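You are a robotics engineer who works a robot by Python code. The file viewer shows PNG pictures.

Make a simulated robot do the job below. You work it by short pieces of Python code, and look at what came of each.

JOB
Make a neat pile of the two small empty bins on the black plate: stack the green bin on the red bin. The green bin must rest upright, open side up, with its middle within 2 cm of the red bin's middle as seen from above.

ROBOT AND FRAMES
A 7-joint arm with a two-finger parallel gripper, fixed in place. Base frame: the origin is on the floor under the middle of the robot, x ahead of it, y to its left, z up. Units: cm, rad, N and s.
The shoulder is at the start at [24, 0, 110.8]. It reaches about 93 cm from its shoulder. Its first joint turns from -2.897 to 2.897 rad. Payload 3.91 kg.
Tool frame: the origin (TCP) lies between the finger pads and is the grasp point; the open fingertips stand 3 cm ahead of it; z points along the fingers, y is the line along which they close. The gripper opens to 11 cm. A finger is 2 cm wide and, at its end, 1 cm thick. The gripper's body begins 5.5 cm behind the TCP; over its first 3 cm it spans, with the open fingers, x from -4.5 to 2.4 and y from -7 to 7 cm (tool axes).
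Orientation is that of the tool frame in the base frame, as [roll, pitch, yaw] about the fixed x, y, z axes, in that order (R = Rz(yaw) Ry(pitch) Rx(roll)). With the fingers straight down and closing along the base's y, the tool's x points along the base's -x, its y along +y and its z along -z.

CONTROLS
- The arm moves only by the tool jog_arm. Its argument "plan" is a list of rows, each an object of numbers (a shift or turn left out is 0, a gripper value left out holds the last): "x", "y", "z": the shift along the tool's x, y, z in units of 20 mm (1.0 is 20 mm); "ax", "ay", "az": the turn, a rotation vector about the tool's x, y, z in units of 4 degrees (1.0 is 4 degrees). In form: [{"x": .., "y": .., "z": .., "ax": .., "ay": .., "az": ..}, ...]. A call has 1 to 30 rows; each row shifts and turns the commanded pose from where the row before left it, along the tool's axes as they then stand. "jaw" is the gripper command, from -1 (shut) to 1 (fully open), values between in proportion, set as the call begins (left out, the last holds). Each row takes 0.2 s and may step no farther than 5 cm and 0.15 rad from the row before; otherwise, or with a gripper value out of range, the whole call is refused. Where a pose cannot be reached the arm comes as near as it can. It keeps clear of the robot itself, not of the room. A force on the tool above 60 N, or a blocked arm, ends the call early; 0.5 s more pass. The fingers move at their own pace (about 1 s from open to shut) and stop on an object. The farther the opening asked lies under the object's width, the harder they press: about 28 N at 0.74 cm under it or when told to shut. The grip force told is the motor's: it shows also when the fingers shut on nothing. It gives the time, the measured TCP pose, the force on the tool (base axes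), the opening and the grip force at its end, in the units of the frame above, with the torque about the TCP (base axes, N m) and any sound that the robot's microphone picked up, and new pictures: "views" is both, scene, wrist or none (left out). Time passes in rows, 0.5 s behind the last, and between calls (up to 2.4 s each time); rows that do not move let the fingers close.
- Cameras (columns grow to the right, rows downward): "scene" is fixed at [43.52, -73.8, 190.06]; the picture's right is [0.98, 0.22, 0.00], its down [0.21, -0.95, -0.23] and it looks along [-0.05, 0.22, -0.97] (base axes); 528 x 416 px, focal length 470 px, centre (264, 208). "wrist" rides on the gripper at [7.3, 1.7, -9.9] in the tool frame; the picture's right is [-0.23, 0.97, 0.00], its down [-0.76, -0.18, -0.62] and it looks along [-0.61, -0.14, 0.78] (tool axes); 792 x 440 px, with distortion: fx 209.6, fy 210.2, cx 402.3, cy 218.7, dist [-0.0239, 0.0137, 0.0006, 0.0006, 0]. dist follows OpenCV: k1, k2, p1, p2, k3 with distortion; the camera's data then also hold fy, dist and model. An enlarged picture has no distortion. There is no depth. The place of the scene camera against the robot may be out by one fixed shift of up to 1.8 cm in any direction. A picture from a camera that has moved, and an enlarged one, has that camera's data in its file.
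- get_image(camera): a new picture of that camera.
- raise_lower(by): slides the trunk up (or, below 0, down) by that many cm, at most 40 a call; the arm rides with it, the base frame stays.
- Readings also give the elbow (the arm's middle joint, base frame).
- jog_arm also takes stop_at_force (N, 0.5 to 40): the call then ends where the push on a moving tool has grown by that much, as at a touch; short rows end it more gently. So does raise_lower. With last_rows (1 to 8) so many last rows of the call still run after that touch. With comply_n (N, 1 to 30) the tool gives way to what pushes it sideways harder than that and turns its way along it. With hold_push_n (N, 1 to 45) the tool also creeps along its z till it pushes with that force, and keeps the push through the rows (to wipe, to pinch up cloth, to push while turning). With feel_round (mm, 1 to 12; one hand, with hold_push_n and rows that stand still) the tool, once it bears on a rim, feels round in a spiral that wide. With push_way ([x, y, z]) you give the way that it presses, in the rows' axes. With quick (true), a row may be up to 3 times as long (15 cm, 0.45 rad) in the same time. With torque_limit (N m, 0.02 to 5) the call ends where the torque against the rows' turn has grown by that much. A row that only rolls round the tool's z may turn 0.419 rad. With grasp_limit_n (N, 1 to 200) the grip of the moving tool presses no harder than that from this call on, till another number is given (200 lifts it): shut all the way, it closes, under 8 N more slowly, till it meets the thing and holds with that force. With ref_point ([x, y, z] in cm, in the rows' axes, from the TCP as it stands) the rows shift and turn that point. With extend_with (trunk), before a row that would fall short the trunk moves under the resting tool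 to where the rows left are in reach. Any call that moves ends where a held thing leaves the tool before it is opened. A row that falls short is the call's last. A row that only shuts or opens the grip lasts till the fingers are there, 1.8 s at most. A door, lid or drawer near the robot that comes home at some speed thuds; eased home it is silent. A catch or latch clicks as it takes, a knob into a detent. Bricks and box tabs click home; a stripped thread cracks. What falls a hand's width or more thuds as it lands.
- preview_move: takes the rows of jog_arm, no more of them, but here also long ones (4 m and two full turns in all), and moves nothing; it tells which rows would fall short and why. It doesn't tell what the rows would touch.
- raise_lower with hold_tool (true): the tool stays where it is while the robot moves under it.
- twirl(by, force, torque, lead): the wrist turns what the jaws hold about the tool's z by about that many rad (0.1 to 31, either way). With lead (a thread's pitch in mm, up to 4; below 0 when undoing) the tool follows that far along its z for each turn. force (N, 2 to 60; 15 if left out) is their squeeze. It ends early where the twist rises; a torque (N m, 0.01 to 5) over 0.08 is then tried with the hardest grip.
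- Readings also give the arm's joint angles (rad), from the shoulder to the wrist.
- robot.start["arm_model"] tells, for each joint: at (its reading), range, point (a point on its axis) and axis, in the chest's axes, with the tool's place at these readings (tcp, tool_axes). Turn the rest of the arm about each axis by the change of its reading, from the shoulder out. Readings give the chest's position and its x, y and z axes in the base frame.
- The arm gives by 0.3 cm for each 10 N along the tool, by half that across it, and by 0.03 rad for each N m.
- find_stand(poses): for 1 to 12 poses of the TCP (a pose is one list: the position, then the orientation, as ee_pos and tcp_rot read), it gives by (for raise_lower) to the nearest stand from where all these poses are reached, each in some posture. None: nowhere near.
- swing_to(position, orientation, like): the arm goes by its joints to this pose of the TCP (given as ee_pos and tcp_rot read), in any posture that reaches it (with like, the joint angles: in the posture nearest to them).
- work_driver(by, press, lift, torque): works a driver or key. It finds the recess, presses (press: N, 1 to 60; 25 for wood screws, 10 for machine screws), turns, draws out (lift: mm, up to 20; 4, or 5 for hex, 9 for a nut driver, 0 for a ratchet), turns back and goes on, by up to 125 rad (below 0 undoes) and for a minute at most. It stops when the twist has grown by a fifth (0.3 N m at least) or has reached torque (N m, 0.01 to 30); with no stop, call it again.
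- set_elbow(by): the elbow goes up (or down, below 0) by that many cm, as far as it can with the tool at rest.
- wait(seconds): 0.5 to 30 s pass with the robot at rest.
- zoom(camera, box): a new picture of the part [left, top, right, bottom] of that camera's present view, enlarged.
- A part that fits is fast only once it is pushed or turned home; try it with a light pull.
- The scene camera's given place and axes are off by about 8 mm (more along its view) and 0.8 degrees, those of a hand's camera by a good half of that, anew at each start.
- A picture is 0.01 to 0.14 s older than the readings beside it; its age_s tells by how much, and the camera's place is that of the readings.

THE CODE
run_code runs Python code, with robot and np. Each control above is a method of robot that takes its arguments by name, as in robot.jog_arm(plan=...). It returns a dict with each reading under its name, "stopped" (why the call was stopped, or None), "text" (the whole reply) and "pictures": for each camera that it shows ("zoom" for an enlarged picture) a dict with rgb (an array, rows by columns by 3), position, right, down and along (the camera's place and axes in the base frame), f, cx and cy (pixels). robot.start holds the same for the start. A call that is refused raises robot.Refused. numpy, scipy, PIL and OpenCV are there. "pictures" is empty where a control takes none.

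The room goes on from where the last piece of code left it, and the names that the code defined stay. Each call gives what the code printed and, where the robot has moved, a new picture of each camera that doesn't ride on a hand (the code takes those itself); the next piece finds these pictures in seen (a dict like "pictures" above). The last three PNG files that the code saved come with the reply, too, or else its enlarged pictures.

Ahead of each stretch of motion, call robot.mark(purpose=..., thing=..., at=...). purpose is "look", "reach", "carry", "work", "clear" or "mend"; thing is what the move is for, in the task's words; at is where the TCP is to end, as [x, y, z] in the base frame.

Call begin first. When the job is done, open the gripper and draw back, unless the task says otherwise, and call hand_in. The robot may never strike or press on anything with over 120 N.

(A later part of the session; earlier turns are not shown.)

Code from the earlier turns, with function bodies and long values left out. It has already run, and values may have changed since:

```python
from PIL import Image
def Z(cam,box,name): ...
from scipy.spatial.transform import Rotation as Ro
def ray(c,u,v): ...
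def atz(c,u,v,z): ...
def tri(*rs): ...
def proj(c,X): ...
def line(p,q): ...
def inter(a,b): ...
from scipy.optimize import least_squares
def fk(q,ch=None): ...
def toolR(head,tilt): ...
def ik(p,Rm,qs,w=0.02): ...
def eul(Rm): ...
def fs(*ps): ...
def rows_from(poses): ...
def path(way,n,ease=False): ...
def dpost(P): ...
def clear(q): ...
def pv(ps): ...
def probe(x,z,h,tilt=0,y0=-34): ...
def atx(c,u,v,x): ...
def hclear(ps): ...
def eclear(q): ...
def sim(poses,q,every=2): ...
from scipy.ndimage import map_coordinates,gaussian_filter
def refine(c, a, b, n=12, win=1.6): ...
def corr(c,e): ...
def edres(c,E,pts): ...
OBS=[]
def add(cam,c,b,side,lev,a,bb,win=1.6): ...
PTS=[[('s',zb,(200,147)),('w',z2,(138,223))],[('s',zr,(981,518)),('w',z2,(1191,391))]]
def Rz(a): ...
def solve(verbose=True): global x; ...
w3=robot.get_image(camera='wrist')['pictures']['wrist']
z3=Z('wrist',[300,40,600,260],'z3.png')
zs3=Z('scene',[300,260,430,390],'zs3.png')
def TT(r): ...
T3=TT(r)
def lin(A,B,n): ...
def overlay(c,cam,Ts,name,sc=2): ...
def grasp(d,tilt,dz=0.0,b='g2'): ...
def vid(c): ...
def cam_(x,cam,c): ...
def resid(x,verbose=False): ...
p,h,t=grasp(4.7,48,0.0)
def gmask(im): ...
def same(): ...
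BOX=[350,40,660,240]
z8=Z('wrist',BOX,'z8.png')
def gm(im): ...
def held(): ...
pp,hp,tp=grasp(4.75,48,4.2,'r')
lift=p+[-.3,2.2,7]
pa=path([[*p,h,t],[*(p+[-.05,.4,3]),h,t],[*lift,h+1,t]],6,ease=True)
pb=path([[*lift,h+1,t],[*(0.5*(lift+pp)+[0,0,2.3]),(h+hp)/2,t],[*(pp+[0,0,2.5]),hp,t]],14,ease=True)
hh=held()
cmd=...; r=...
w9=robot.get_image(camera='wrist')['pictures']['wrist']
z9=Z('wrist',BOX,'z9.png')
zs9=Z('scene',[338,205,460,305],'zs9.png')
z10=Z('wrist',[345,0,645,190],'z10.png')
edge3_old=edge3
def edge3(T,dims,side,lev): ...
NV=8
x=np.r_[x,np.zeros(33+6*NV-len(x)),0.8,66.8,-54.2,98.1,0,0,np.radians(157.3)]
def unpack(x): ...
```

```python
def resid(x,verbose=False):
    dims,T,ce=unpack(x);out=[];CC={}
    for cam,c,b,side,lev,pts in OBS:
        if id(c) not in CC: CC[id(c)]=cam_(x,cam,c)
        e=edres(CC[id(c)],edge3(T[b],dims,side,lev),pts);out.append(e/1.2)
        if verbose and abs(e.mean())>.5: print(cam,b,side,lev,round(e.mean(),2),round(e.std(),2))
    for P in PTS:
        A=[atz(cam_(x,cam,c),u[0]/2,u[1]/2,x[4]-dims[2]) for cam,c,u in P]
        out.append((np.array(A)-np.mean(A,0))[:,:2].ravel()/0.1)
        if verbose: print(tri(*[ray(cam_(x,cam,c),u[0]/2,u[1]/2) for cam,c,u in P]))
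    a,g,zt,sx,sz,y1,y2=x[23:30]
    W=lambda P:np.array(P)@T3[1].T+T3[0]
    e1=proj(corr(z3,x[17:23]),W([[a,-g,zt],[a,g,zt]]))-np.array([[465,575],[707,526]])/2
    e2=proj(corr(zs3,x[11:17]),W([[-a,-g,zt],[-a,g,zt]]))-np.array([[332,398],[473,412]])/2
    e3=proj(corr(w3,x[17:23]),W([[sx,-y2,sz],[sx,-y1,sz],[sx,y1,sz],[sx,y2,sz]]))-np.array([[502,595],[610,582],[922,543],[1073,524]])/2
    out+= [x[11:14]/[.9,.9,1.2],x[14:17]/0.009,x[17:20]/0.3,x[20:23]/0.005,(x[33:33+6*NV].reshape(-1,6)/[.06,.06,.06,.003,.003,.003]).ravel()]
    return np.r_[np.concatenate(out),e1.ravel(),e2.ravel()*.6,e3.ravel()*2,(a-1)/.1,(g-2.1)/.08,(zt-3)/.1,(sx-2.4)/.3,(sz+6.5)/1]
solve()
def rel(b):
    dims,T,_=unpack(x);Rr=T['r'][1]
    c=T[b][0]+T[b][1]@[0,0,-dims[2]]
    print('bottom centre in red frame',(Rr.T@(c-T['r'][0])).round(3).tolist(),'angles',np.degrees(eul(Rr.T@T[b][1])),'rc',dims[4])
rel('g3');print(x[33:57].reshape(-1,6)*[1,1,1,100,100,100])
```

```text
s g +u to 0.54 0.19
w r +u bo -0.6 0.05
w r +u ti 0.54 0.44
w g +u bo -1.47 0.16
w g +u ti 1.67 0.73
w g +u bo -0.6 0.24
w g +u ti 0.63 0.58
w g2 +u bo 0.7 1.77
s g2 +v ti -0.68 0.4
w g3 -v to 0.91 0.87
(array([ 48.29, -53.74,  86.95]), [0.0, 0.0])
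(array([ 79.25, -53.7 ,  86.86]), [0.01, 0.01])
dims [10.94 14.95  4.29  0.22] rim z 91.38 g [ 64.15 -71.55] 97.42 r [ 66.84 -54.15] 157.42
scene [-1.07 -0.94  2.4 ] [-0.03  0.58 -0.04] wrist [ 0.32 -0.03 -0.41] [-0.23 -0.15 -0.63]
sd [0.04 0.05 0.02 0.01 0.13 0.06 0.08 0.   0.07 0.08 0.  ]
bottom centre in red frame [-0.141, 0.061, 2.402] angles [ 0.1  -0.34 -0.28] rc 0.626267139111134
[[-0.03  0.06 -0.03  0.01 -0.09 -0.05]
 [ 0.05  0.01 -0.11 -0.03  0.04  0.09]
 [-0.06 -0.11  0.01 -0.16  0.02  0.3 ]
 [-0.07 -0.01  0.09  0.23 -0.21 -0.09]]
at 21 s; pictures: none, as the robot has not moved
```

```python
def target(b,gap):
    dims,T,_=unpack(x)
    Rd=T['r'][1]@T[b][1].T
    return (T['r'][0]+[0,0,dims[2]+gap]+Rd@(cmd[0]-T[b][0]),Rd@cmd[1])
tg=target('g3',0.7);print(tg[0],eul(tg[1]).round(3).tolist())
ps=lin(cmd,tg,4)
r=robot.jog_arm(plan=rows_from(ps),stop_at_force=4);cmd=tg
print(r['text'])
z11=Z('wrist',[345,0,645,190],'z11.png')
z11b=robot.zoom(camera='wrist',box=BOX)['pictures']['zoom']
zs11=Z('scene',[338,205,460,305],'zs11.png');T11=TT(r)
```

```text
[ 60.26 -57.21  96.38] [3.139, 0.844, 2.75]
time_s: 22.1
ee_pos: [60.27, -57.25, 96.45]
tcp_rot: [3.135, 0.839, 2.749]
wrist_force: [-0.3, -0.6, -1.6]
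torque: [-0.03, 0.07, -0.02]
finger_gap: 0.27
finger_force: 28.5
joint angles: [0.384, 1.587, 1.607, 1.566, -0.745, -1.539, -1.588]
elbow: [55.78, -16.65, 111.56]
joints allow a turn about the tool's z of: [4.887, -2.443]
trunk travel left (down, up): [-62.3, 5.9]
chest position: [14.04, -0.02, 110.97]
chest axes: [[1.0, 0.0, 0.0], [0.0, 1.0, 0.0], [0.0, 0.0, 1.0]]
z11.png {'position': array([ 49.4 , -50.97,  97.63]), 'right': array([0.51, 0.84, 0.17]), 'down': array([-0.03, -0.18,  0.98]), 'along': array([ 0.86, -0.5 , -0.07]), 'f': 481.4, 'cx': 182.5, 'cy': 506.5, 'age_s': 0.042} (441, 792, 3)
zs11.png {'position': array([ 43.52, -73.8 , 190.06]), 'right': array([0.98, 0.22, 0.  ]), 'down': array([ 0.21, -0.95, -0.23]), 'along': array([-0.05,  0.22, -0.97]), 'f': 1956.9, 'cx': -297.6, 'cy': 12.5, 'age_s': 0.079} (416, 528, 3)
at 22 s; pictures: scene, z11.png, zs11.png
```

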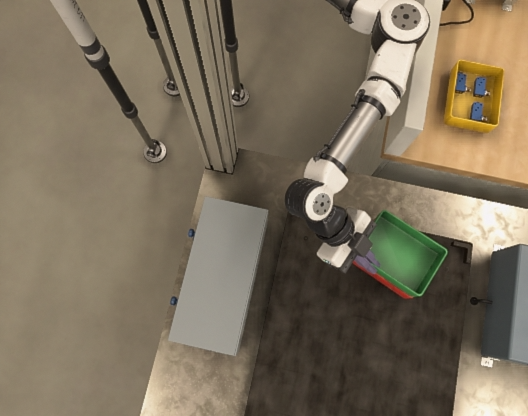

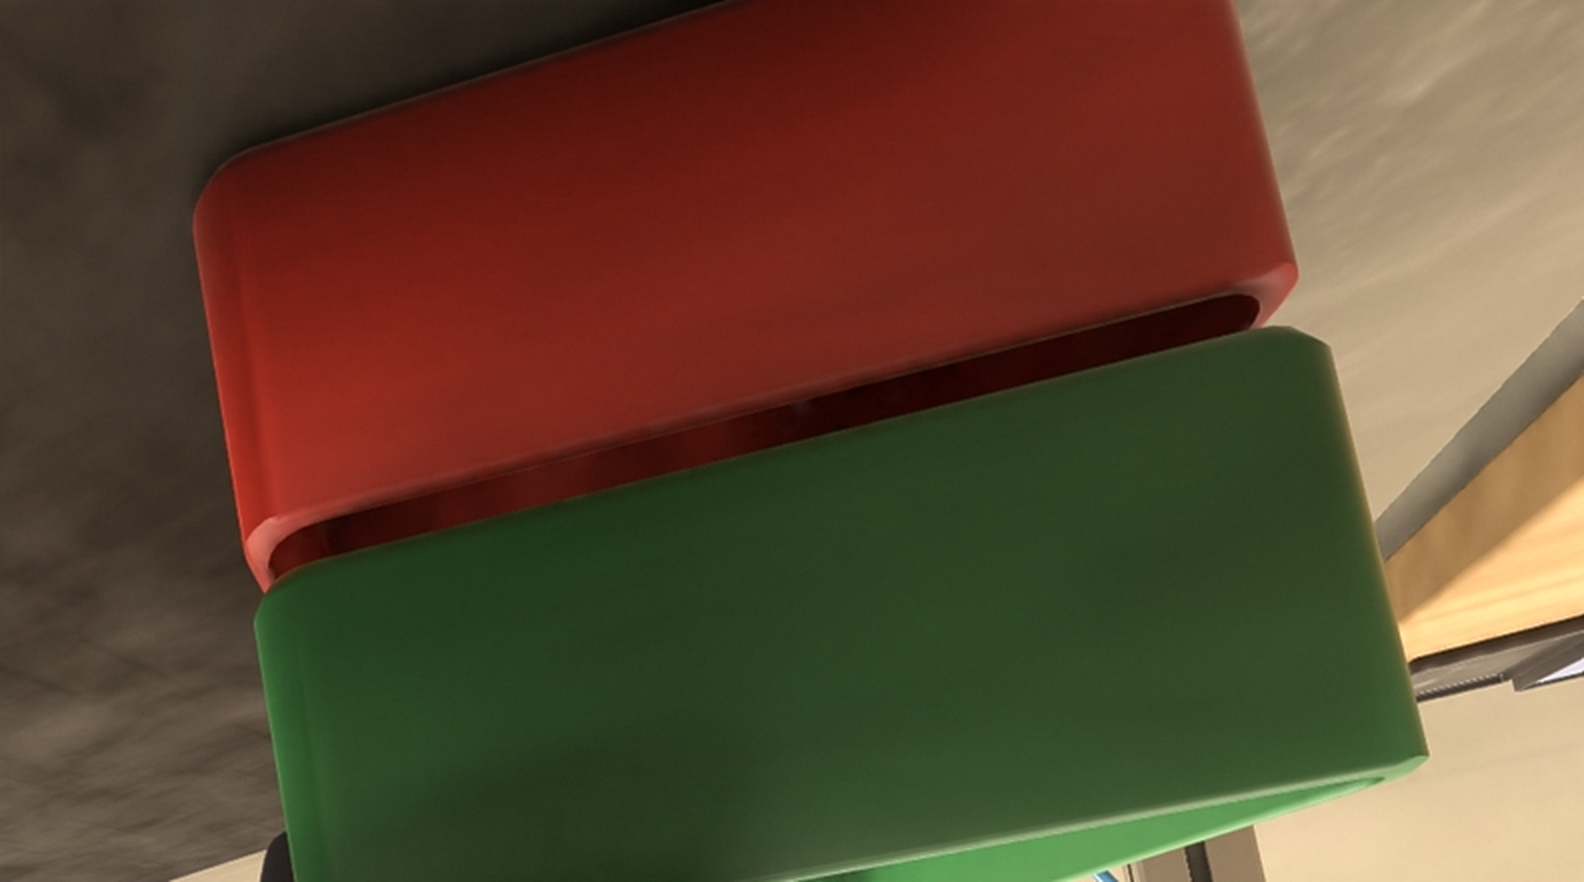

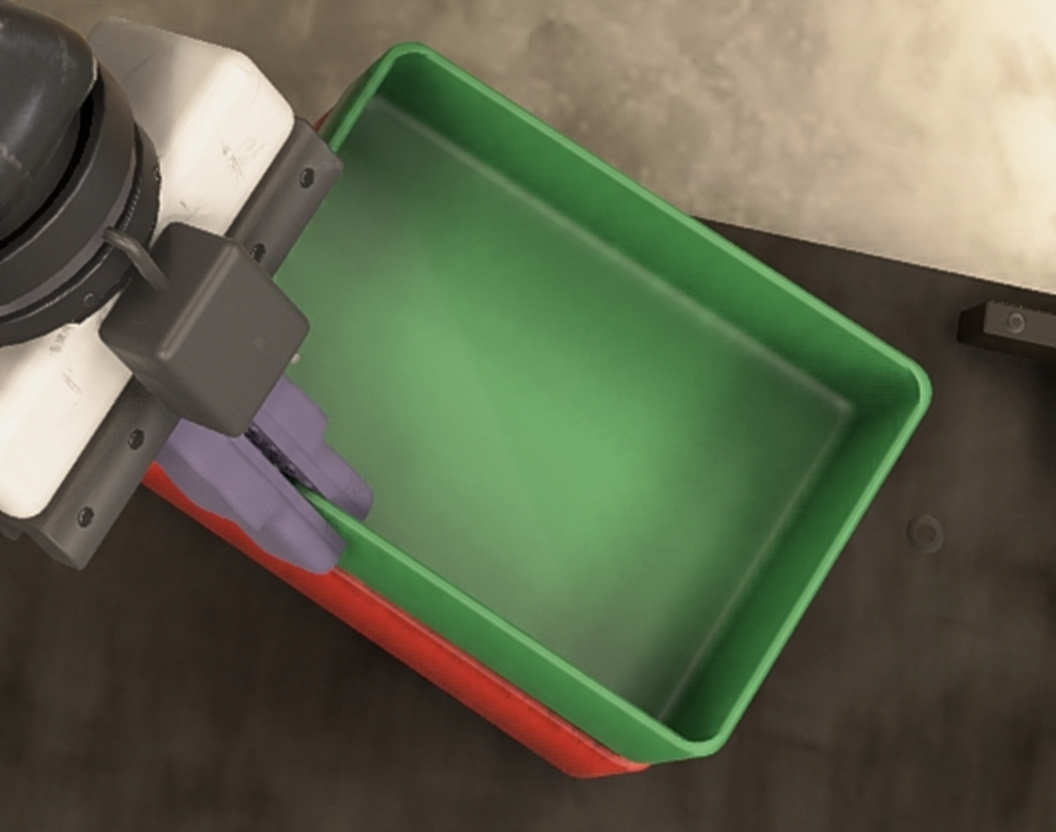

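```python
add('w',z11,'r','L','',(196,245),(242,525),2);add('w',z11,'r','R','',(1236,12),(1292,245),2);add('w',z11,'r','+u','ti',(330,519),(450,488),2);add('w',z11,'r','+u','ti',(850,388),(1190,300),2);add('w',z11,'r','+u','bo',(280,136),(690,9),2)
add('w',z11,'g4','L','',(257,640),(285,815),2);add('w',z11,'g4','R','',(1336,365),(1424,740),2);add('w',z11,'g4','+u','bo',(330,560),(1240,332),2)
add('w',z11b,'g4','+u','ti',(460,718),(1240,572),2);add('w',z11b,'g4','-v','to',(1300,578),(850,712),2);add('w',z11b,'g4','-u','to',(470,781),(800,725),2)
add('s',zs11,'g4','-v','to',(440,53),(908,352));add('s',zs11,'g4','-u','to',(922,418),(730,734));add('s',zs11,'g4','-v','ti',(435,62),(903,361));add('s',zs11,'g4','-u','ti',(913,411),(720,729));add('s',zs11,'g4','+v','bo',(350,578),(610,751));add('s',zs11,'g4','+v','ti',(380,533),(670,728));add('s',zs11,'g4','+u','ti',(392,66),(340,146))
x=np.r_[x,x[-6:]+[0,0,-1.7,0,0,0]]
solve();rel('g3');rel('g4')
```

```text
s g +u to 0.63 0.19
w r +u bo -0.67 0.05
w r +u bo -0.56 0.09
w r +u ti 0.58 0.44
w g +u bo -1.51 0.17
w g +u ti 1.77 0.73
w g +u bo -0.7 0.24
w g +u ti 0.76 0.59
w g2 +u bo 0.58 1.76
s g2 +v ti -0.65 0.4
w g3 -v to 0.78 0.84
s g4 -v to 0.54 0.56
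s g4 -v ti 0.57 1.45
s g4 +v bo -0.57 0.48
(array([ 48.26, -53.75,  86.93]), [0.0, 0.0])
(array([ 79.23, -53.67,  86.83]), [0.01, 0.01])
dims [10.95 14.95  4.3   0.22] rim z 91.35 g [ 64.15 -71.55] 97.48 r [ 66.81 -54.14] 157.49
scene [-1.02 -0.89  2.35] [-0.01  0.52 -0.1 ] wrist [ 0.31 -0.06 -0.39] [-0.23 -0.13 -0.66]
sd [0.04 0.06 0.02 0.01 0.12 0.06 0.08 0.   0.07 0.07 0.  ]
bottom centre in red frame [-0.148, 0.059, 2.392] angles [ 0.09 -0.38 -0.26] rc 0.6347354372318856
bottom centre in red frame [0.104, -0.031, 0.643] angles [0.02 0.33 0.34] rc 0.6347354372318856
at 22 s; pictures: none, as the robot has not moved
```

```python
tg=target('g4',0.643)
mid=lin(cmd,tg,2)[1]
A=(mid[0]+[0,0,-0.25],mid[1])
ps=lin(cmd,A,2)+[(A[0]+[0,0,-0.1*i],A[1]) for i in range(1,8)]
r=robot.jog_arm(plan=rows_from(ps),stop_at_force=2.5)
print(r['text'],r['stopped'],A[0])
z12=Z('wrist',[345,0,645,190],'z12.png')
z12b=robot.zoom(camera='wrist',box=BOX)['pictures']['zoom']
zs12=Z('scene',[338,205,460,305],'zs12.png');T12=TT(r)
```

```text
time_s: 23.8
ee_pos: [60.28, -57.09, 96.01]
tcp_rot: [3.135, 0.839, 2.749]
wrist_force: [-0.3, 0.2, -0.3]
torque: [-0.02, 0.1, 0.02]
finger_gap: 0.27
finger_force: 28.1
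joint angles: [0.379, 1.58, 1.611, 1.569, -0.74, -1.538, -1.588]
elbow: [55.99, -16.53, 111.13]
joints allow a turn about the tool's z of: [4.887, -2.443]
trunk travel left (down, up): [-62.4, 5.8]
chest position: [14.04, -0.02, 110.97]
chest axes: [[1.0, 0.0, 0.0], [0.0, 1.0, 0.0], [0.0, 0.0, 1.0]]
stopped in row 6: the force on the tool changed by as much as was asked; the commanded pose now lies on the row's line, as far along as the tool got stopped in row 6: the force on the tool changed by as much as was asked; the commanded pose now lies on the row's line, as far along as the tool got [ 60.31 -57.23  96.15]
z12.png {'position': array([ 49.46, -50.95,  97.2 ]), 'right': array([0.51, 0.84, 0.17]), 'down': array([-0.03, -0.18,  0.98]), 'along': array([ 0.86, -0.51, -0.07]), 'f': 481.4, 'cx': 182.5, 'cy': 506.5, 'age_s': 0.025} (441, 792, 3)
zs12.png {'position': array([ 43.52, -73.8 , 190.06]), 'right': array([0.98, 0.22, 0.  ]), 'down': array([ 0.21, -0.95, -0.23]), 'along': array([-0.05,  0.22, -0.97]), 'f': 1956.9, 'cx': -297.6, 'cy': 12.5, 'age_s': 0.095} (416, 528, 3)
at 24 s; pictures: scene, z12.png, zs12.png
```

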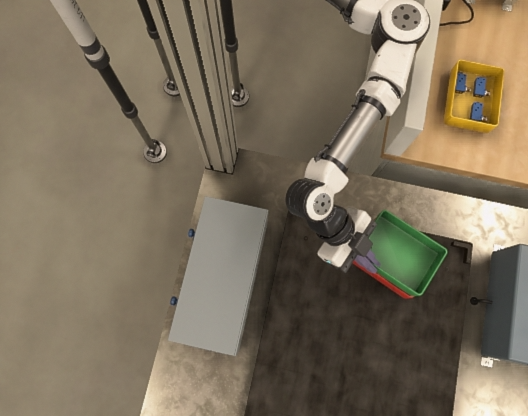

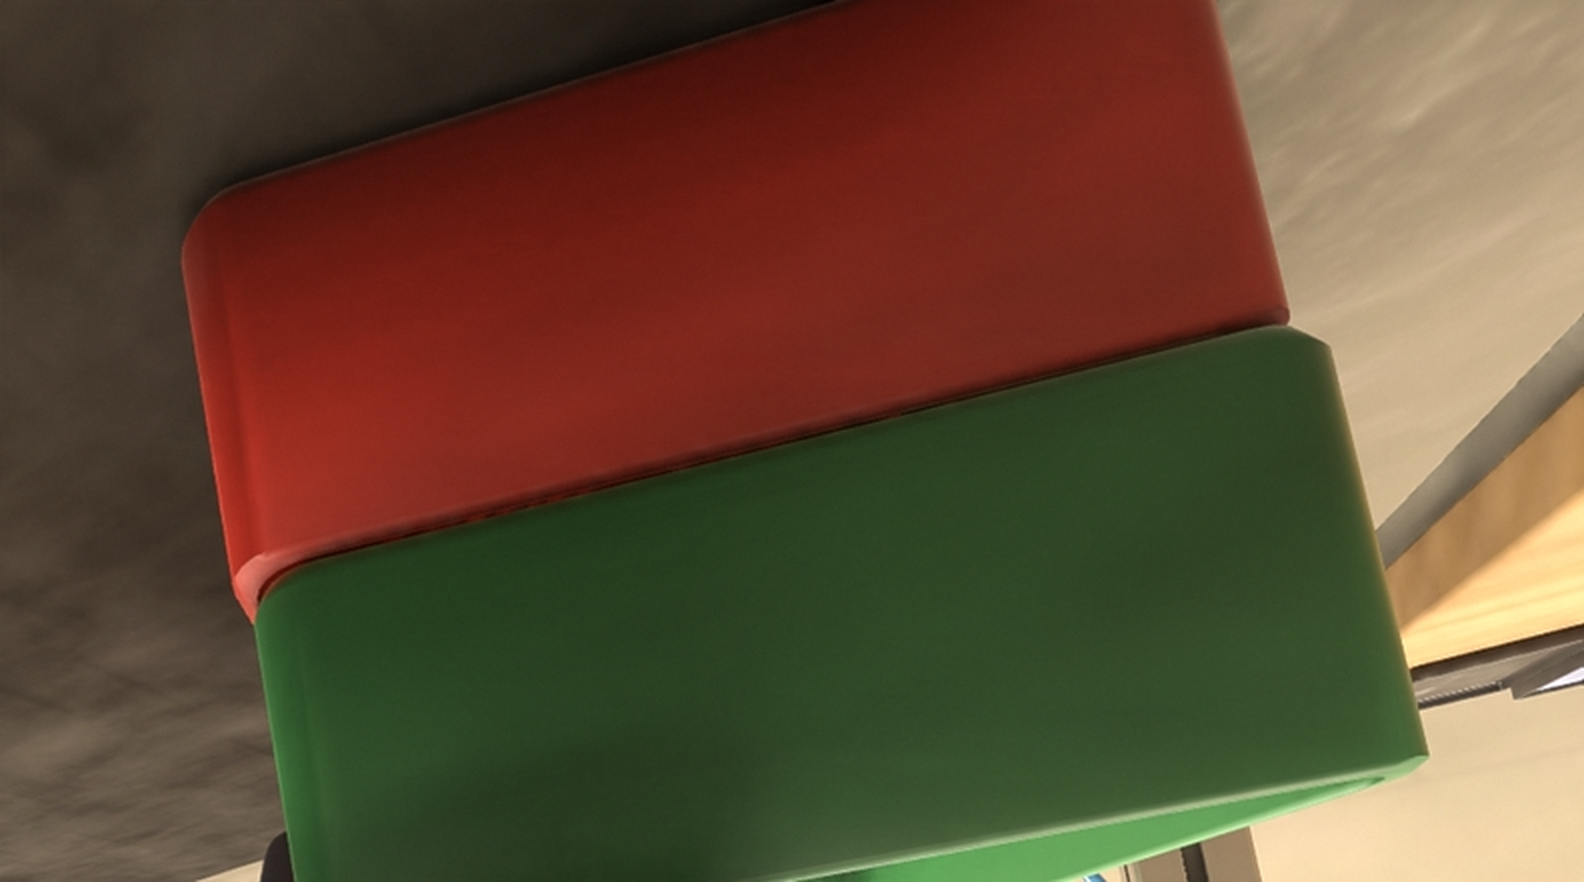

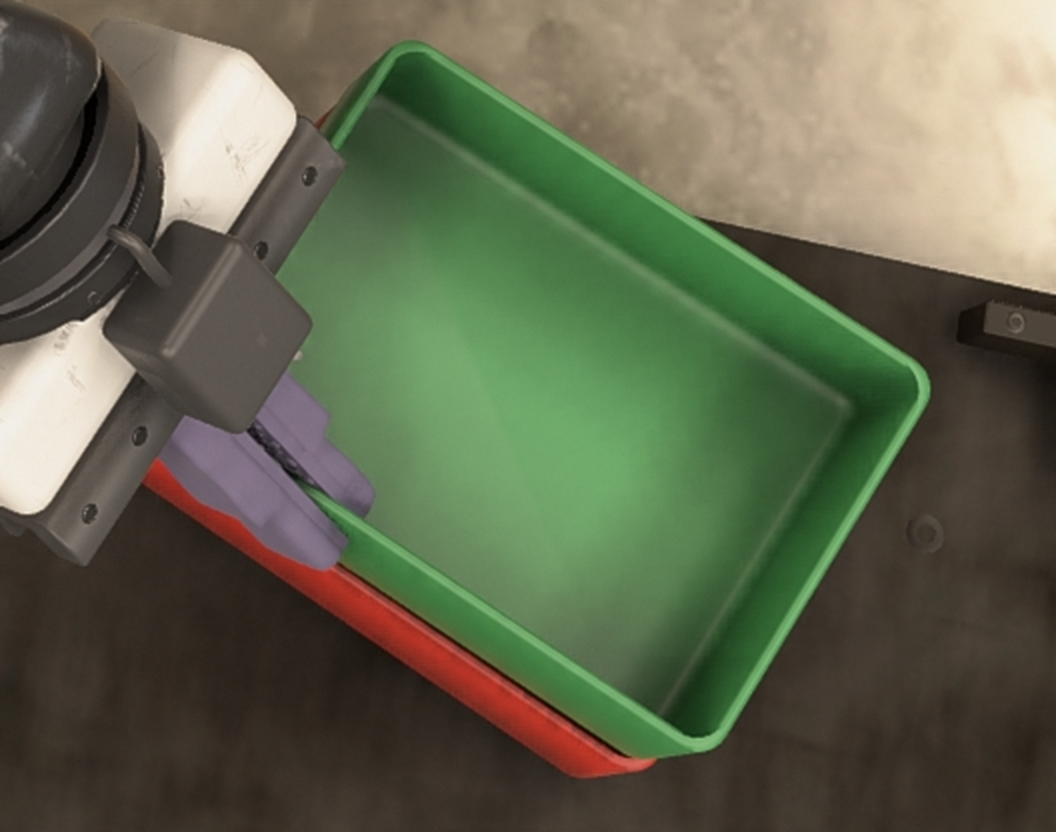

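```python
add('w',z12,'r','L','',(185,280),(230,560),2);add('w',z12,'r','R','',(1219,12),(1286,298),2);add('w',z12,'r','+u','bo',(270,173),(790,12),2)
add('w',z12,'g5','L','',(257,640),(285,815),2);add('w',z12,'g5','R','',(1336,365),(1424,740),2);add('w',z12,'g5','+u','bo',(330,560),(1240,332),1.2)
add('w',z12b,'g5','+u','ti',(460,718),(1240,572),2);add('w',z12b,'g5','-v','to',(1300,578),(850,712),2);add('w',z12b,'g5','-u','to',(470,781),(800,725),2)
add('s',zs12,'g5','-v','to',(440,51),(908,350));add('s',zs12,'g5','-u','to',(921,415),(730,731));add('s',zs12,'g5','-v','ti',(435,62),(903,361));add('s',zs12,'g5','-u','ti',(912,409),(720,726));add('s',zs12,'g5','+v','bo',(350,570),(610,745));add('s',zs12,'g5','+v','ti',(380,528),(670,724));add('s',zs12,'g5','+u','ti',(394,66),(342,146))
x=np.r_[x,x[-6:]+[0,0,-.45,0,0,0]]
solve();rel('g4');rel('g5')
```

```text
s g +u to 0.68 0.19
s g -u to -0.54 0.21
w r +u bo -0.7 0.05
w r +u bo -0.59 0.09
w r +u ti 0.59 0.44
w g +u bo -1.52 0.17
w g +u ti 1.82 0.74
w g +u bo -0.74 0.24
w g +u ti 0.81 0.59
w g2 +u bo 0.53 1.76
s g2 +v ti -0.66 0.4
s g2 +v to 0.56 0.16
w g3 -v to 0.73 0.84
s g4 -v ti 0.57 1.44
s g4 +v bo -0.56 0.48
s g5 -v to 0.52 0.6
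(array([ 48.25, -53.79,  86.92]), [0.0, 0.0])
(array([ 79.2 , -53.71,  86.8 ]), [0.01, 0.01])
dims [10.95 14.94  4.3   0.22] rim z 91.33 g [ 64.13 -71.58] 97.5 r [ 66.79 -54.18] 157.51
scene [-0.97 -0.84  2.4 ] [-0.01  0.48 -0.11] wrist [ 0.3  -0.09 -0.33] [-0.21 -0.13 -0.66]
sd [0.04 0.06 0.02 0.   0.12 0.06 0.08 0.   0.07 0.07 0.  ]
bottom centre in red frame [0.099, -0.034, 0.636] angles [0.03 0.29 0.34] rc 0.641119792074484
bottom centre in red frame [0.054, -0.229, 0.224] angles [-0.09  0.25  0.42] rc 0.641119792074484
at 24 s; pictures: none, as the robot has not moved
```

```python
cmd=(T12[0],A[1])
Rr=unpack(x)[1]['r'][1]
B=(cmd[0]+Rr@[-0.01,0.17,0.03],Rz(np.radians(-0.2))@cmd[1])
ps=lin(cmd,B,2)+[B]+[(B[0]+[0,0,-0.07*i],B[1]) for i in range(1,8)]
r=robot.jog_arm(plan=rows_from(ps),stop_at_force=3)
print(r['text'])
z13=Z('wrist',[345,0,645,190],'z13.png')
z13b=robot.zoom(camera='wrist',box=BOX)['pictures']['zoom']
zs13=Z('scene',[338,205,460,305],'zs13.png');T13=TT(r)
```

```text
time_s: 25.6
ee_pos: [60.34, -57.23, 96.07]
tcp_rot: [3.138, 0.837, 2.742]
wrist_force: [-0.2, 0.0, 1.3]
torque: [0.03, 0.09, 0.02]
finger_gap: 0.27
finger_force: 28.3
joint angles: [0.379, 1.578, 1.607, 1.567, -0.738, -1.532, -1.581]
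elbow: [56.24, -16.44, 110.69]
joints allow a turn about the tool's z of: [4.887, -2.443]
trunk travel left (down, up): [-62.4, 5.8]
chest position: [14.03, -0.02, 110.97]
chest axes: [[1.0, 0.0, 0.0001], [0.0, 1.0, 0.0], [-0.0001, 0.0, 1.0]]
stopped in row 7: the force on the tool changed by as much as was asked; the commanded pose now lies on the row's line, as far along as the tool got
z13.png {'position': array([ 49.55, -50.98,  97.32]), 'right': array([0.52, 0.84, 0.17]), 'down': array([-0.03, -0.18,  0.98]), 'along': array([ 0.86, -0.51, -0.07]), 'f': 481.4, 'cx': 182.5, 'cy': 506.5, 'age_s': 0.034} (441, 792, 3)
zs13.png {'position': array([ 43.52, -73.8 , 190.06]), 'right': array([0.98, 0.22, 0.  ]), 'down': array([ 0.21, -0.95, -0.23]), 'along': array([-0.05,  0.22, -0.97]), 'f': 1956.9, 'cx': -297.6, 'cy': 12.5, 'age_s': 0.037} (416, 528, 3)
at 26 s; pictures: scene, z13.png, zs13.png
```

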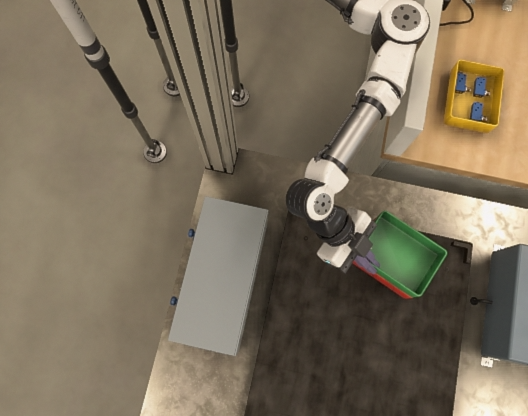

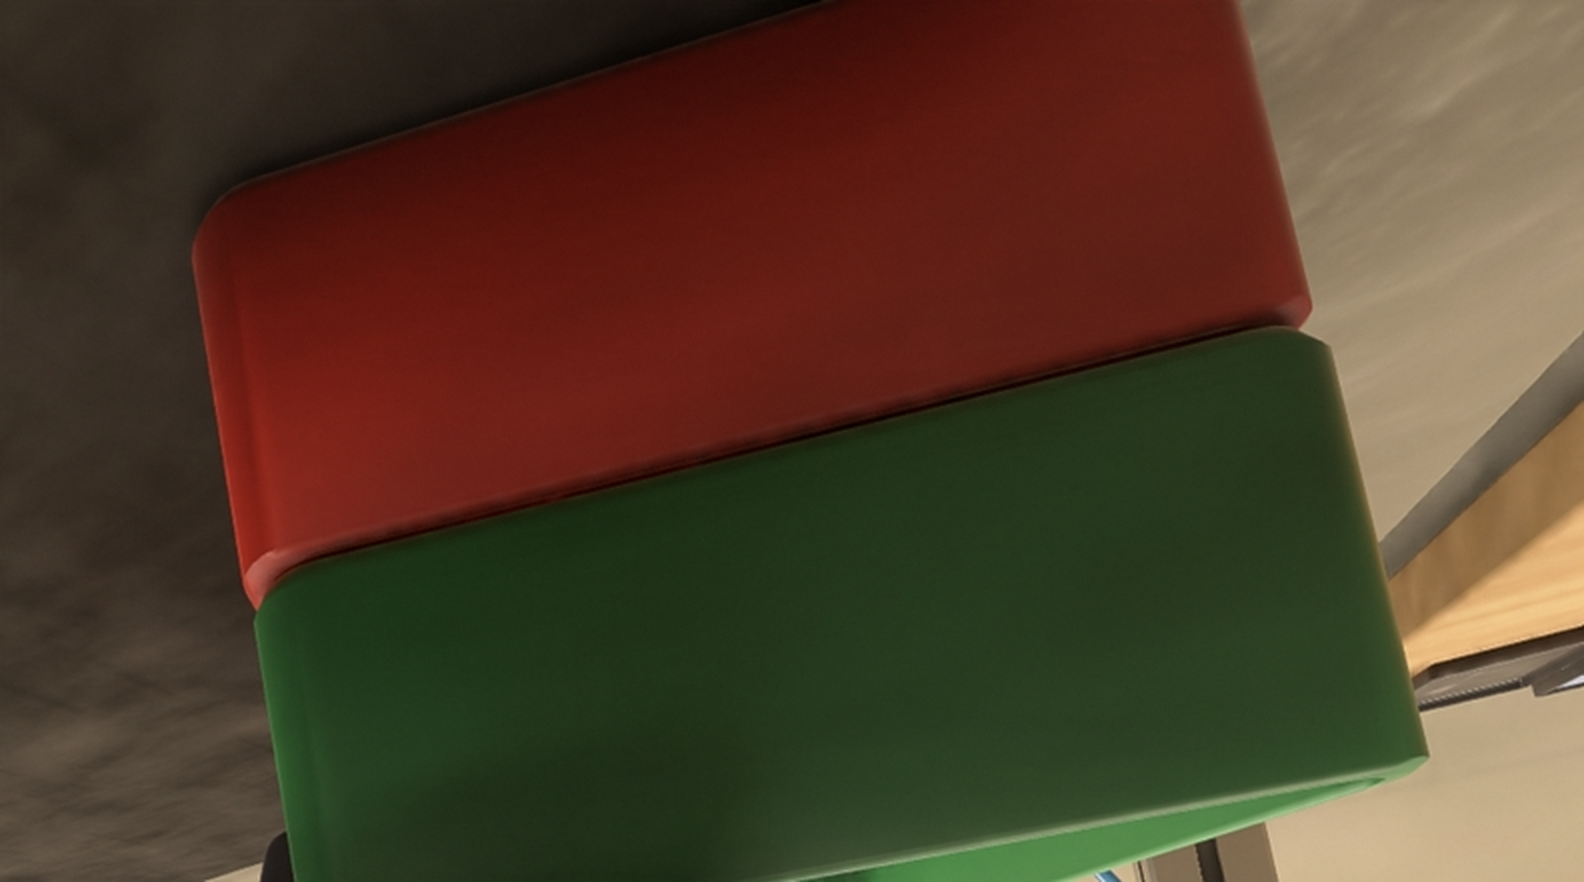

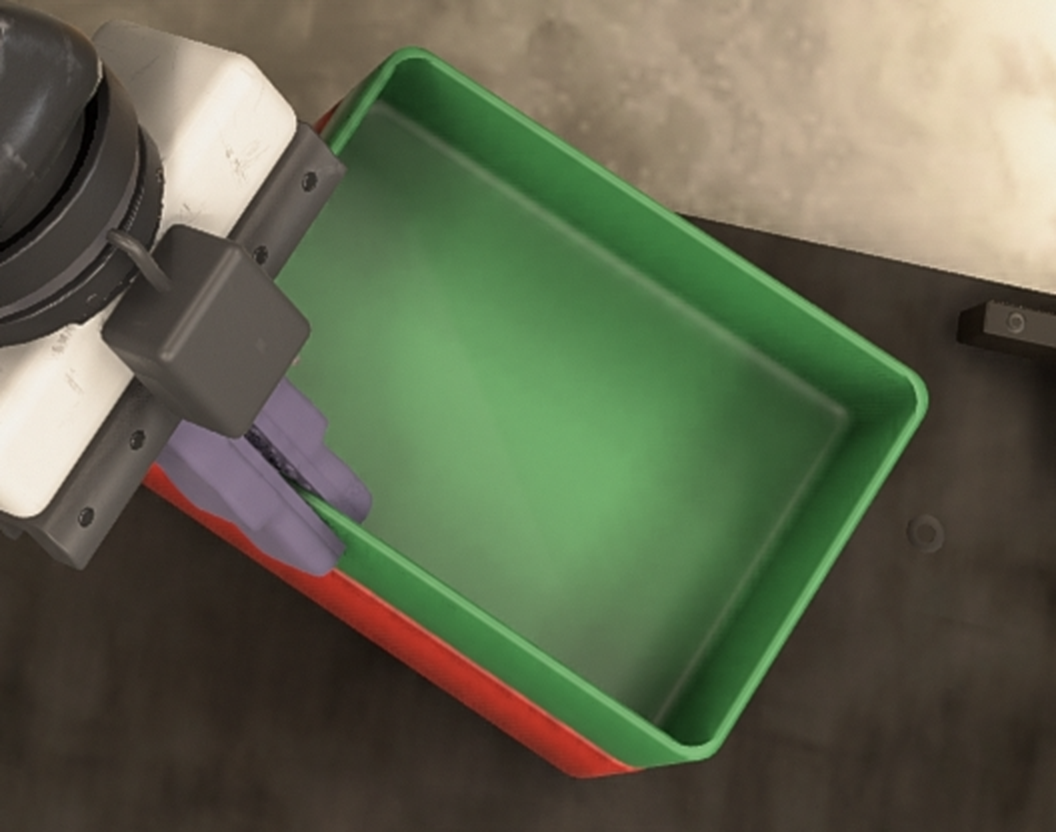

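```python
add('w',z13,'r','L','',(195,280),(240,560),2);add('w',z13,'r','R','',(1242,12),(1307,285),2);add('w',z13,'r','+u','bo',(280,170),(780,11),2)
add('w',z13,'g6','L','',(257,640),(285,815),2);add('w',z13,'g6','R','',(1336,365),(1424,740),2);add('w',z13,'g6','+u','bo',(330,560),(1240,332),1.2)
add('w',z13b,'g6','+u','ti',(460,718),(1240,573),2);add('w',z13b,'g6','-v','to',(1300,579),(850,713),2);add('w',z13b,'g6','-u','to',(470,781),(800,725),2)
add('s',zs13,'g6','-v','to',(440,57),(905,360));add('s',zs13,'g6','-u','to',(918,425),(726,740));add('s',zs13,'g6','-v','ti',(435,68),(900,370));add('s',zs13,'g6','-u','ti',(909,419),(716,734));add('s',zs13,'g6','+v','bo',(350,578),(610,755));add('s',zs13,'g6','+v','ti',(380,537),(665,732));add('s',zs13,'g6','+u','ti',(394,72),(342,150))
x=np.r_[x,x[-6:]]
solve(False);rel('g5');rel('g6')
for nm,bx in(('a',[365,100,435,150]),('b',[560,50,630,100])):
    z=robot.zoom(camera='wrist',box=bx)['pictures']['zoom']
    Image.fromarray((255*(z['rgb']/255.)**0.55).astype(np.uint8)).save(nm+'.png')
```

```text
dims [10.94 14.93  4.3   0.22] rim z 91.37 g [ 64.12 -71.58] 97.5 r [ 66.77 -54.18] 157.49
scene [-0.9  -0.85  2.4 ] [-0.02  0.45 -0.1 ] wrist [ 0.3  -0.09 -0.33] [-0.19 -0.14 -0.65]
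sd [0.04 0.06 0.02 0.   0.11 0.06 0.08 0.   0.07 0.06 0.  ]
bottom centre in red frame [0.05, -0.231, 0.216] angles [-0.1   0.23  0.44] rc 0.646557230290796
bottom centre in red frame [-0.0, -0.06, 0.193] angles [-0.12  0.08  0.05] rc 0.646557230290796
at 26 s; pictures: a.png, b.png
```

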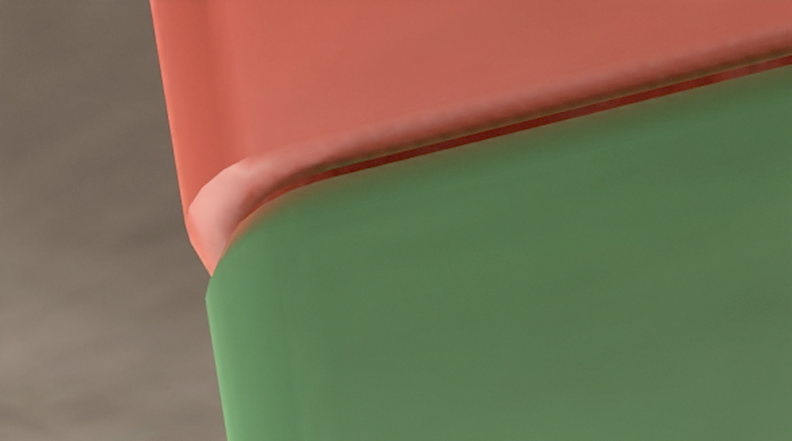

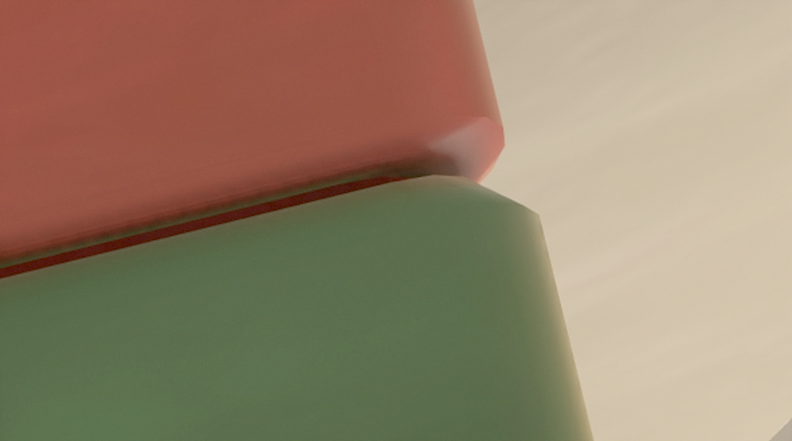

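```python
cmd=(T13[0],B[1]);u=Rr[:,0]
end=cmd[0]+3.5*u+[0,0,12]
ps=path([[*cmd[0],157.2,-48.1],[*(cmd[0]+2.2*u+[0,0,4]),157.2,-48.1],[*end,157.2,-42]],9,ease=True)
sim(ps,np.array(r['joint angles']),3)
assert pv([cmd]+ps[1:]).startswith('every')
robot.mark(purpose='clear',thing='green bin',at=[float(v) for v in end])
r=robot.jog_arm(plan=[{'x':0}],jaw=-0.3);hh=held()
print(r['text'],hh)
if hh>0.85 and r['finger_gap']>3:
    r=robot.jog_arm(plan=rows_from([cmd]+ps[1:]),views='wrist');cmd=ps[-1]
    print(r['text'])
w14=robot.get_image(camera='wrist')['pictures']['wrist']
Image.fromarray(w14['rgb']).resize((1584,880),Image.LANCZOS).save('w14.png')
zs14=Z('scene',[338,205,460,305],'zs14.png')
```

```text
0 [ 60.34 -57.23  96.07] [ 0.38  1.58  1.6   1.56 -0.74 -1.53 -1.58] 0.0 [ 56.09 -16.53 110.94] [18.7  20.54] 1.5
3 [ 58.54 -56.49  99.32] [ 0.37  1.62  1.56  1.62 -0.78 -1.6  -1.58] 0.0 [ 56.13 -16.34 112.6 ] [16.91 18.6 ] 3.3
6 [ 57.41 -56.02 104.33] [ 0.38  1.68  1.48  1.62 -0.88 -1.66 -1.54] 0.0 [ 55.87 -16.39 115.06] [16.22 17.38] 5.6
9 [ 57.11 -55.89 108.07] [ 0.39  1.72  1.4   1.56 -0.98 -1.7  -1.47] 0.0 [ 55.41 -16.72 116.8 ] [16.86 17.1 ] 7.1
time_s: 26.6
ee_pos: [60.27, -57.45, 96.08]
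tcp_rot: [3.138, 0.837, 2.742]
wrist_force: [0.0, 0.1, -0.2]
mean force: [0.06, 0.06, -0.1]
torque: [-0.01, 0.02, 0.02]
finger_gap: 3.81
finger_force: 0.0
joint angles: [0.382, 1.576, 1.606, 1.564, -0.738, -1.531, -1.58]
elbow: [56.14, -16.36, 110.91]
joints allow a turn about the tool's z of: [4.887, -2.443]
trunk travel left (down, up): [-62.4, 5.8]
chest position: [14.04, -0.02, 110.97]
chest axes: [[1.0, 0.0, 0.0], [0.0, 1.0, 0.0], [0.0, 0.0, 1.0]] 0.9439308782820233
time_s: 28.8
ee_pos: [56.82, -55.78, 107.93]
tcp_rot: [3.14, 0.736, 2.739]
wrist_force: [-0.1, 0.0, -0.5]
torque: [-0.03, 0.02, -0.01]
finger_gap: 3.81
finger_force: 0.0
joint angles: [0.391, 1.719, 1.403, 1.574, -0.977, -1.707, -1.473]
elbow: [55.15, -17.02, 116.68]
joints allow a turn about the tool's z of: [4.538, -1.92]
trunk travel left (down, up): [-62.4, 5.8]
chest position: [14.04, -0.03, 111.0]
chest axes: [[1.0, 0.0, 0.0], [0.0, 1.0, 0.0001], [0.0, -0.0001, 1.0]]
zs14.png {'position': array([ 43.52, -73.8 , 190.06]), 'right': array([0.98, 0.22, 0.  ]), 'down': array([ 0.21, -0.95, -0.23]), 'along': array([-0.05,  0.22, -0.97]), 'f': 1956.9, 'cx': -297.6, 'cy': 12.5, 'age_s': 0.057} (416, 528, 3)
at 29 s; pictures: scene, w14.png, zs14.png
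```

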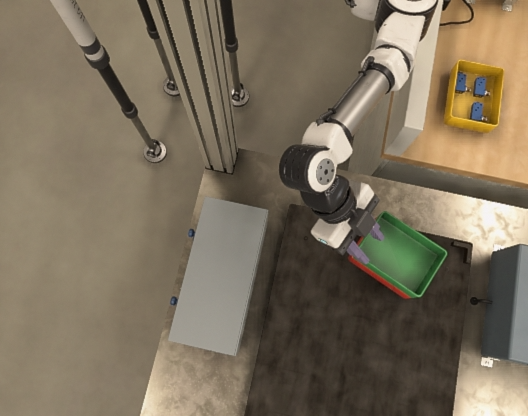

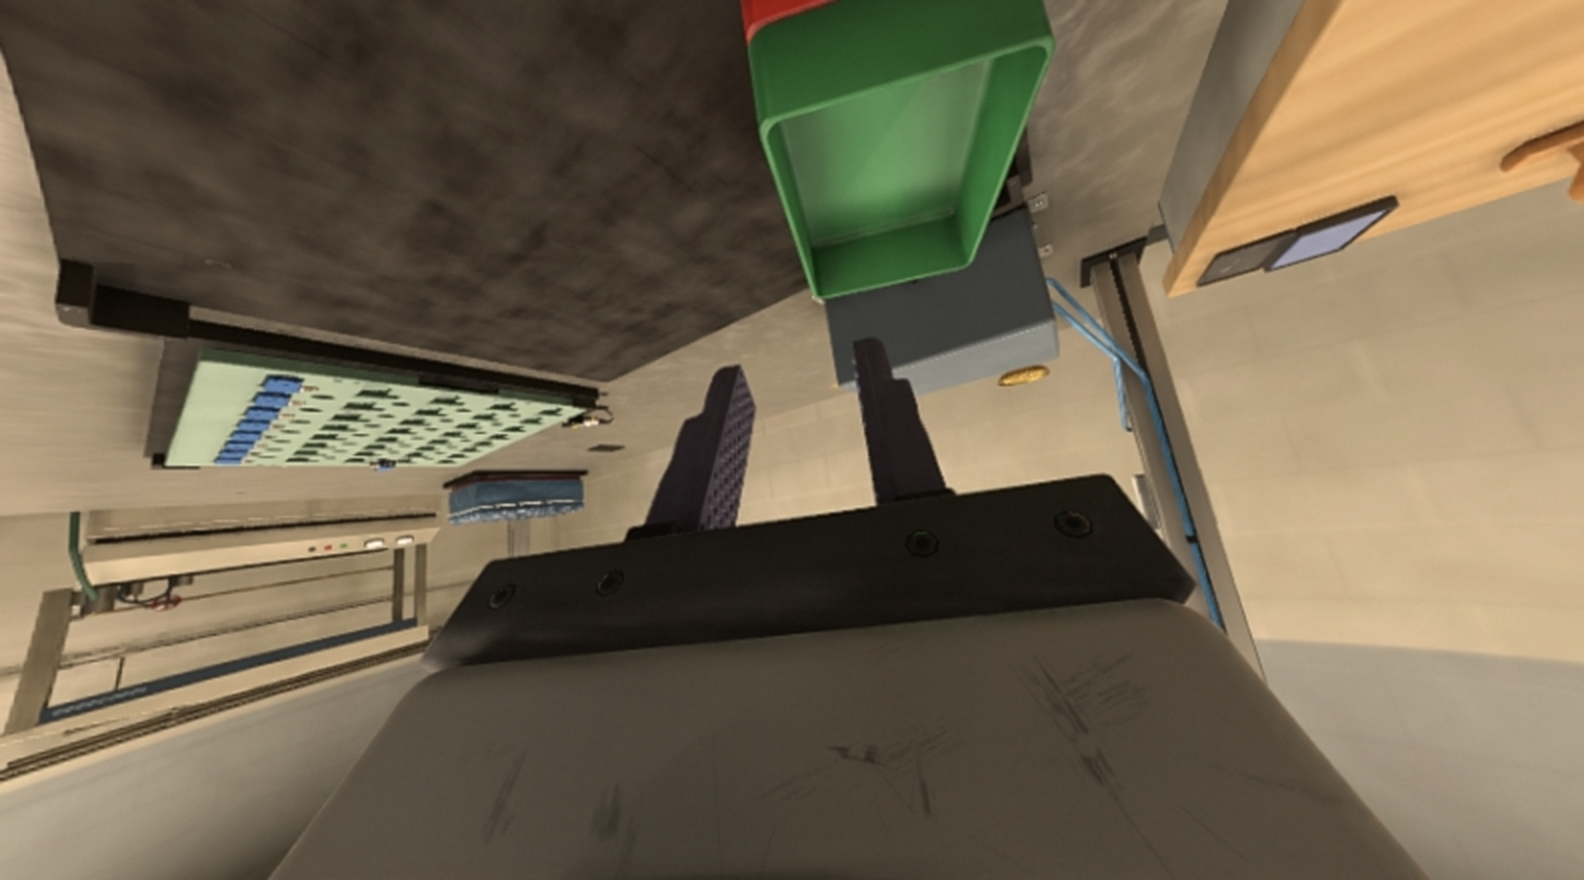

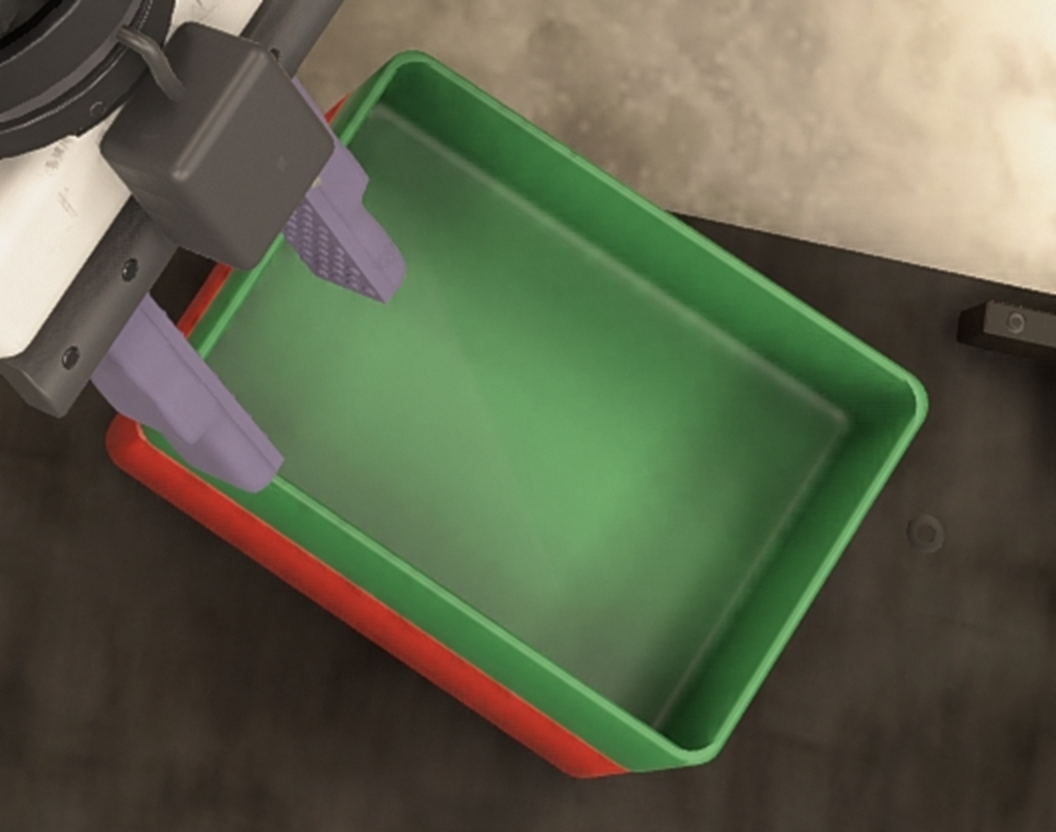

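```python
zs15=robot.zoom(camera='scene',box=[338,205,460,305])['pictures']['zoom']
dims,T,ce=unpack(x);cc=corr(zs15,ce['s'])
E=[(sd,lv,refine(zs15,a,b,win=2)) for sd,lv,a,b in [('-v','to',(440,61),(905,365)),('-u','to',(919,429),(726,743)),('+v','ti',(300,487),(665,735)),('+u','ti',(394,75),(348,143))]]
o=least_squares(lambda v:np.concatenate([edres(cc,edge3((T['r'][0]+[v[0],v[1],4.5],Rz(v[2])@T['r'][1]),dims,sd,lv),P) for sd,lv,P in E]),[0,0,0],loss='soft_l1')
print('offset cm',o.x[:2],'deg',np.degrees(o.x[2]).round(2),'rms px',o.fun.std().round(2))
overlay(zs15,'s',[(T['r'],(0,255,255)),((T['r'][0]+[0,0,4.5],T['r'][1]),(255,255,0))],'o.png')
```

```text
offset cm [ 0.02 -0.05] deg -0.05 rms px 0.34
at 29 s; pictures: o.png
```

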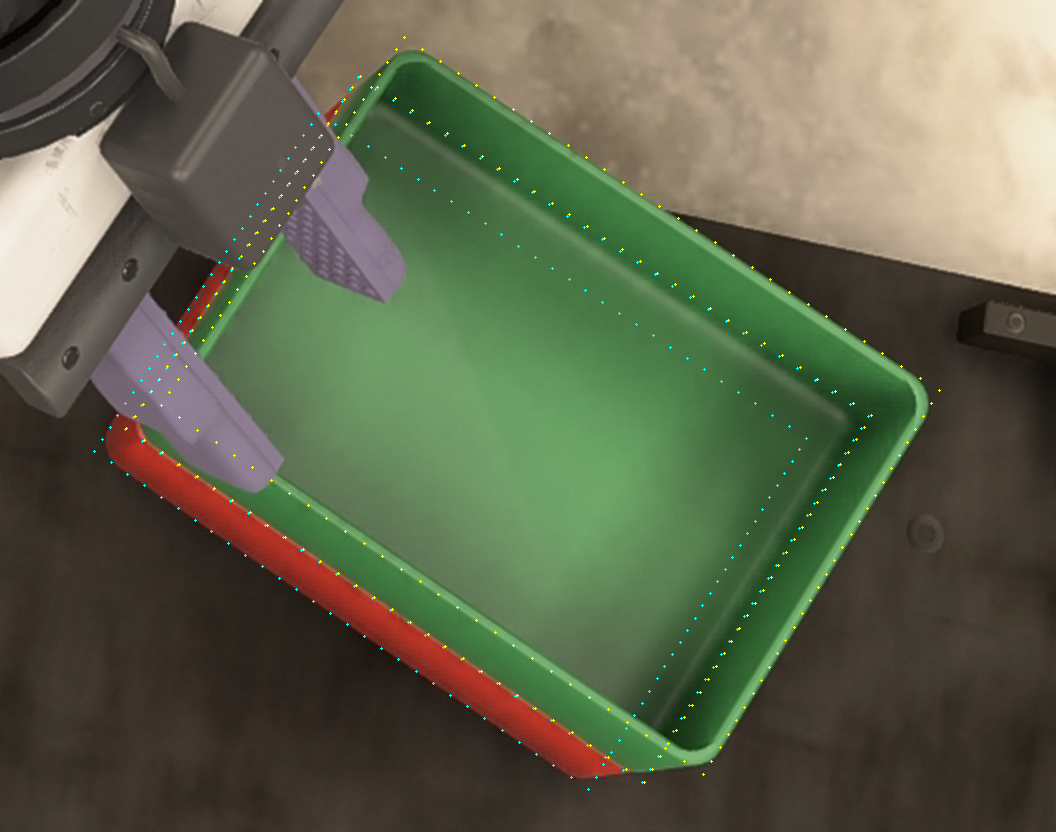

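Request:
hand_in()

```text
Handed in.
```

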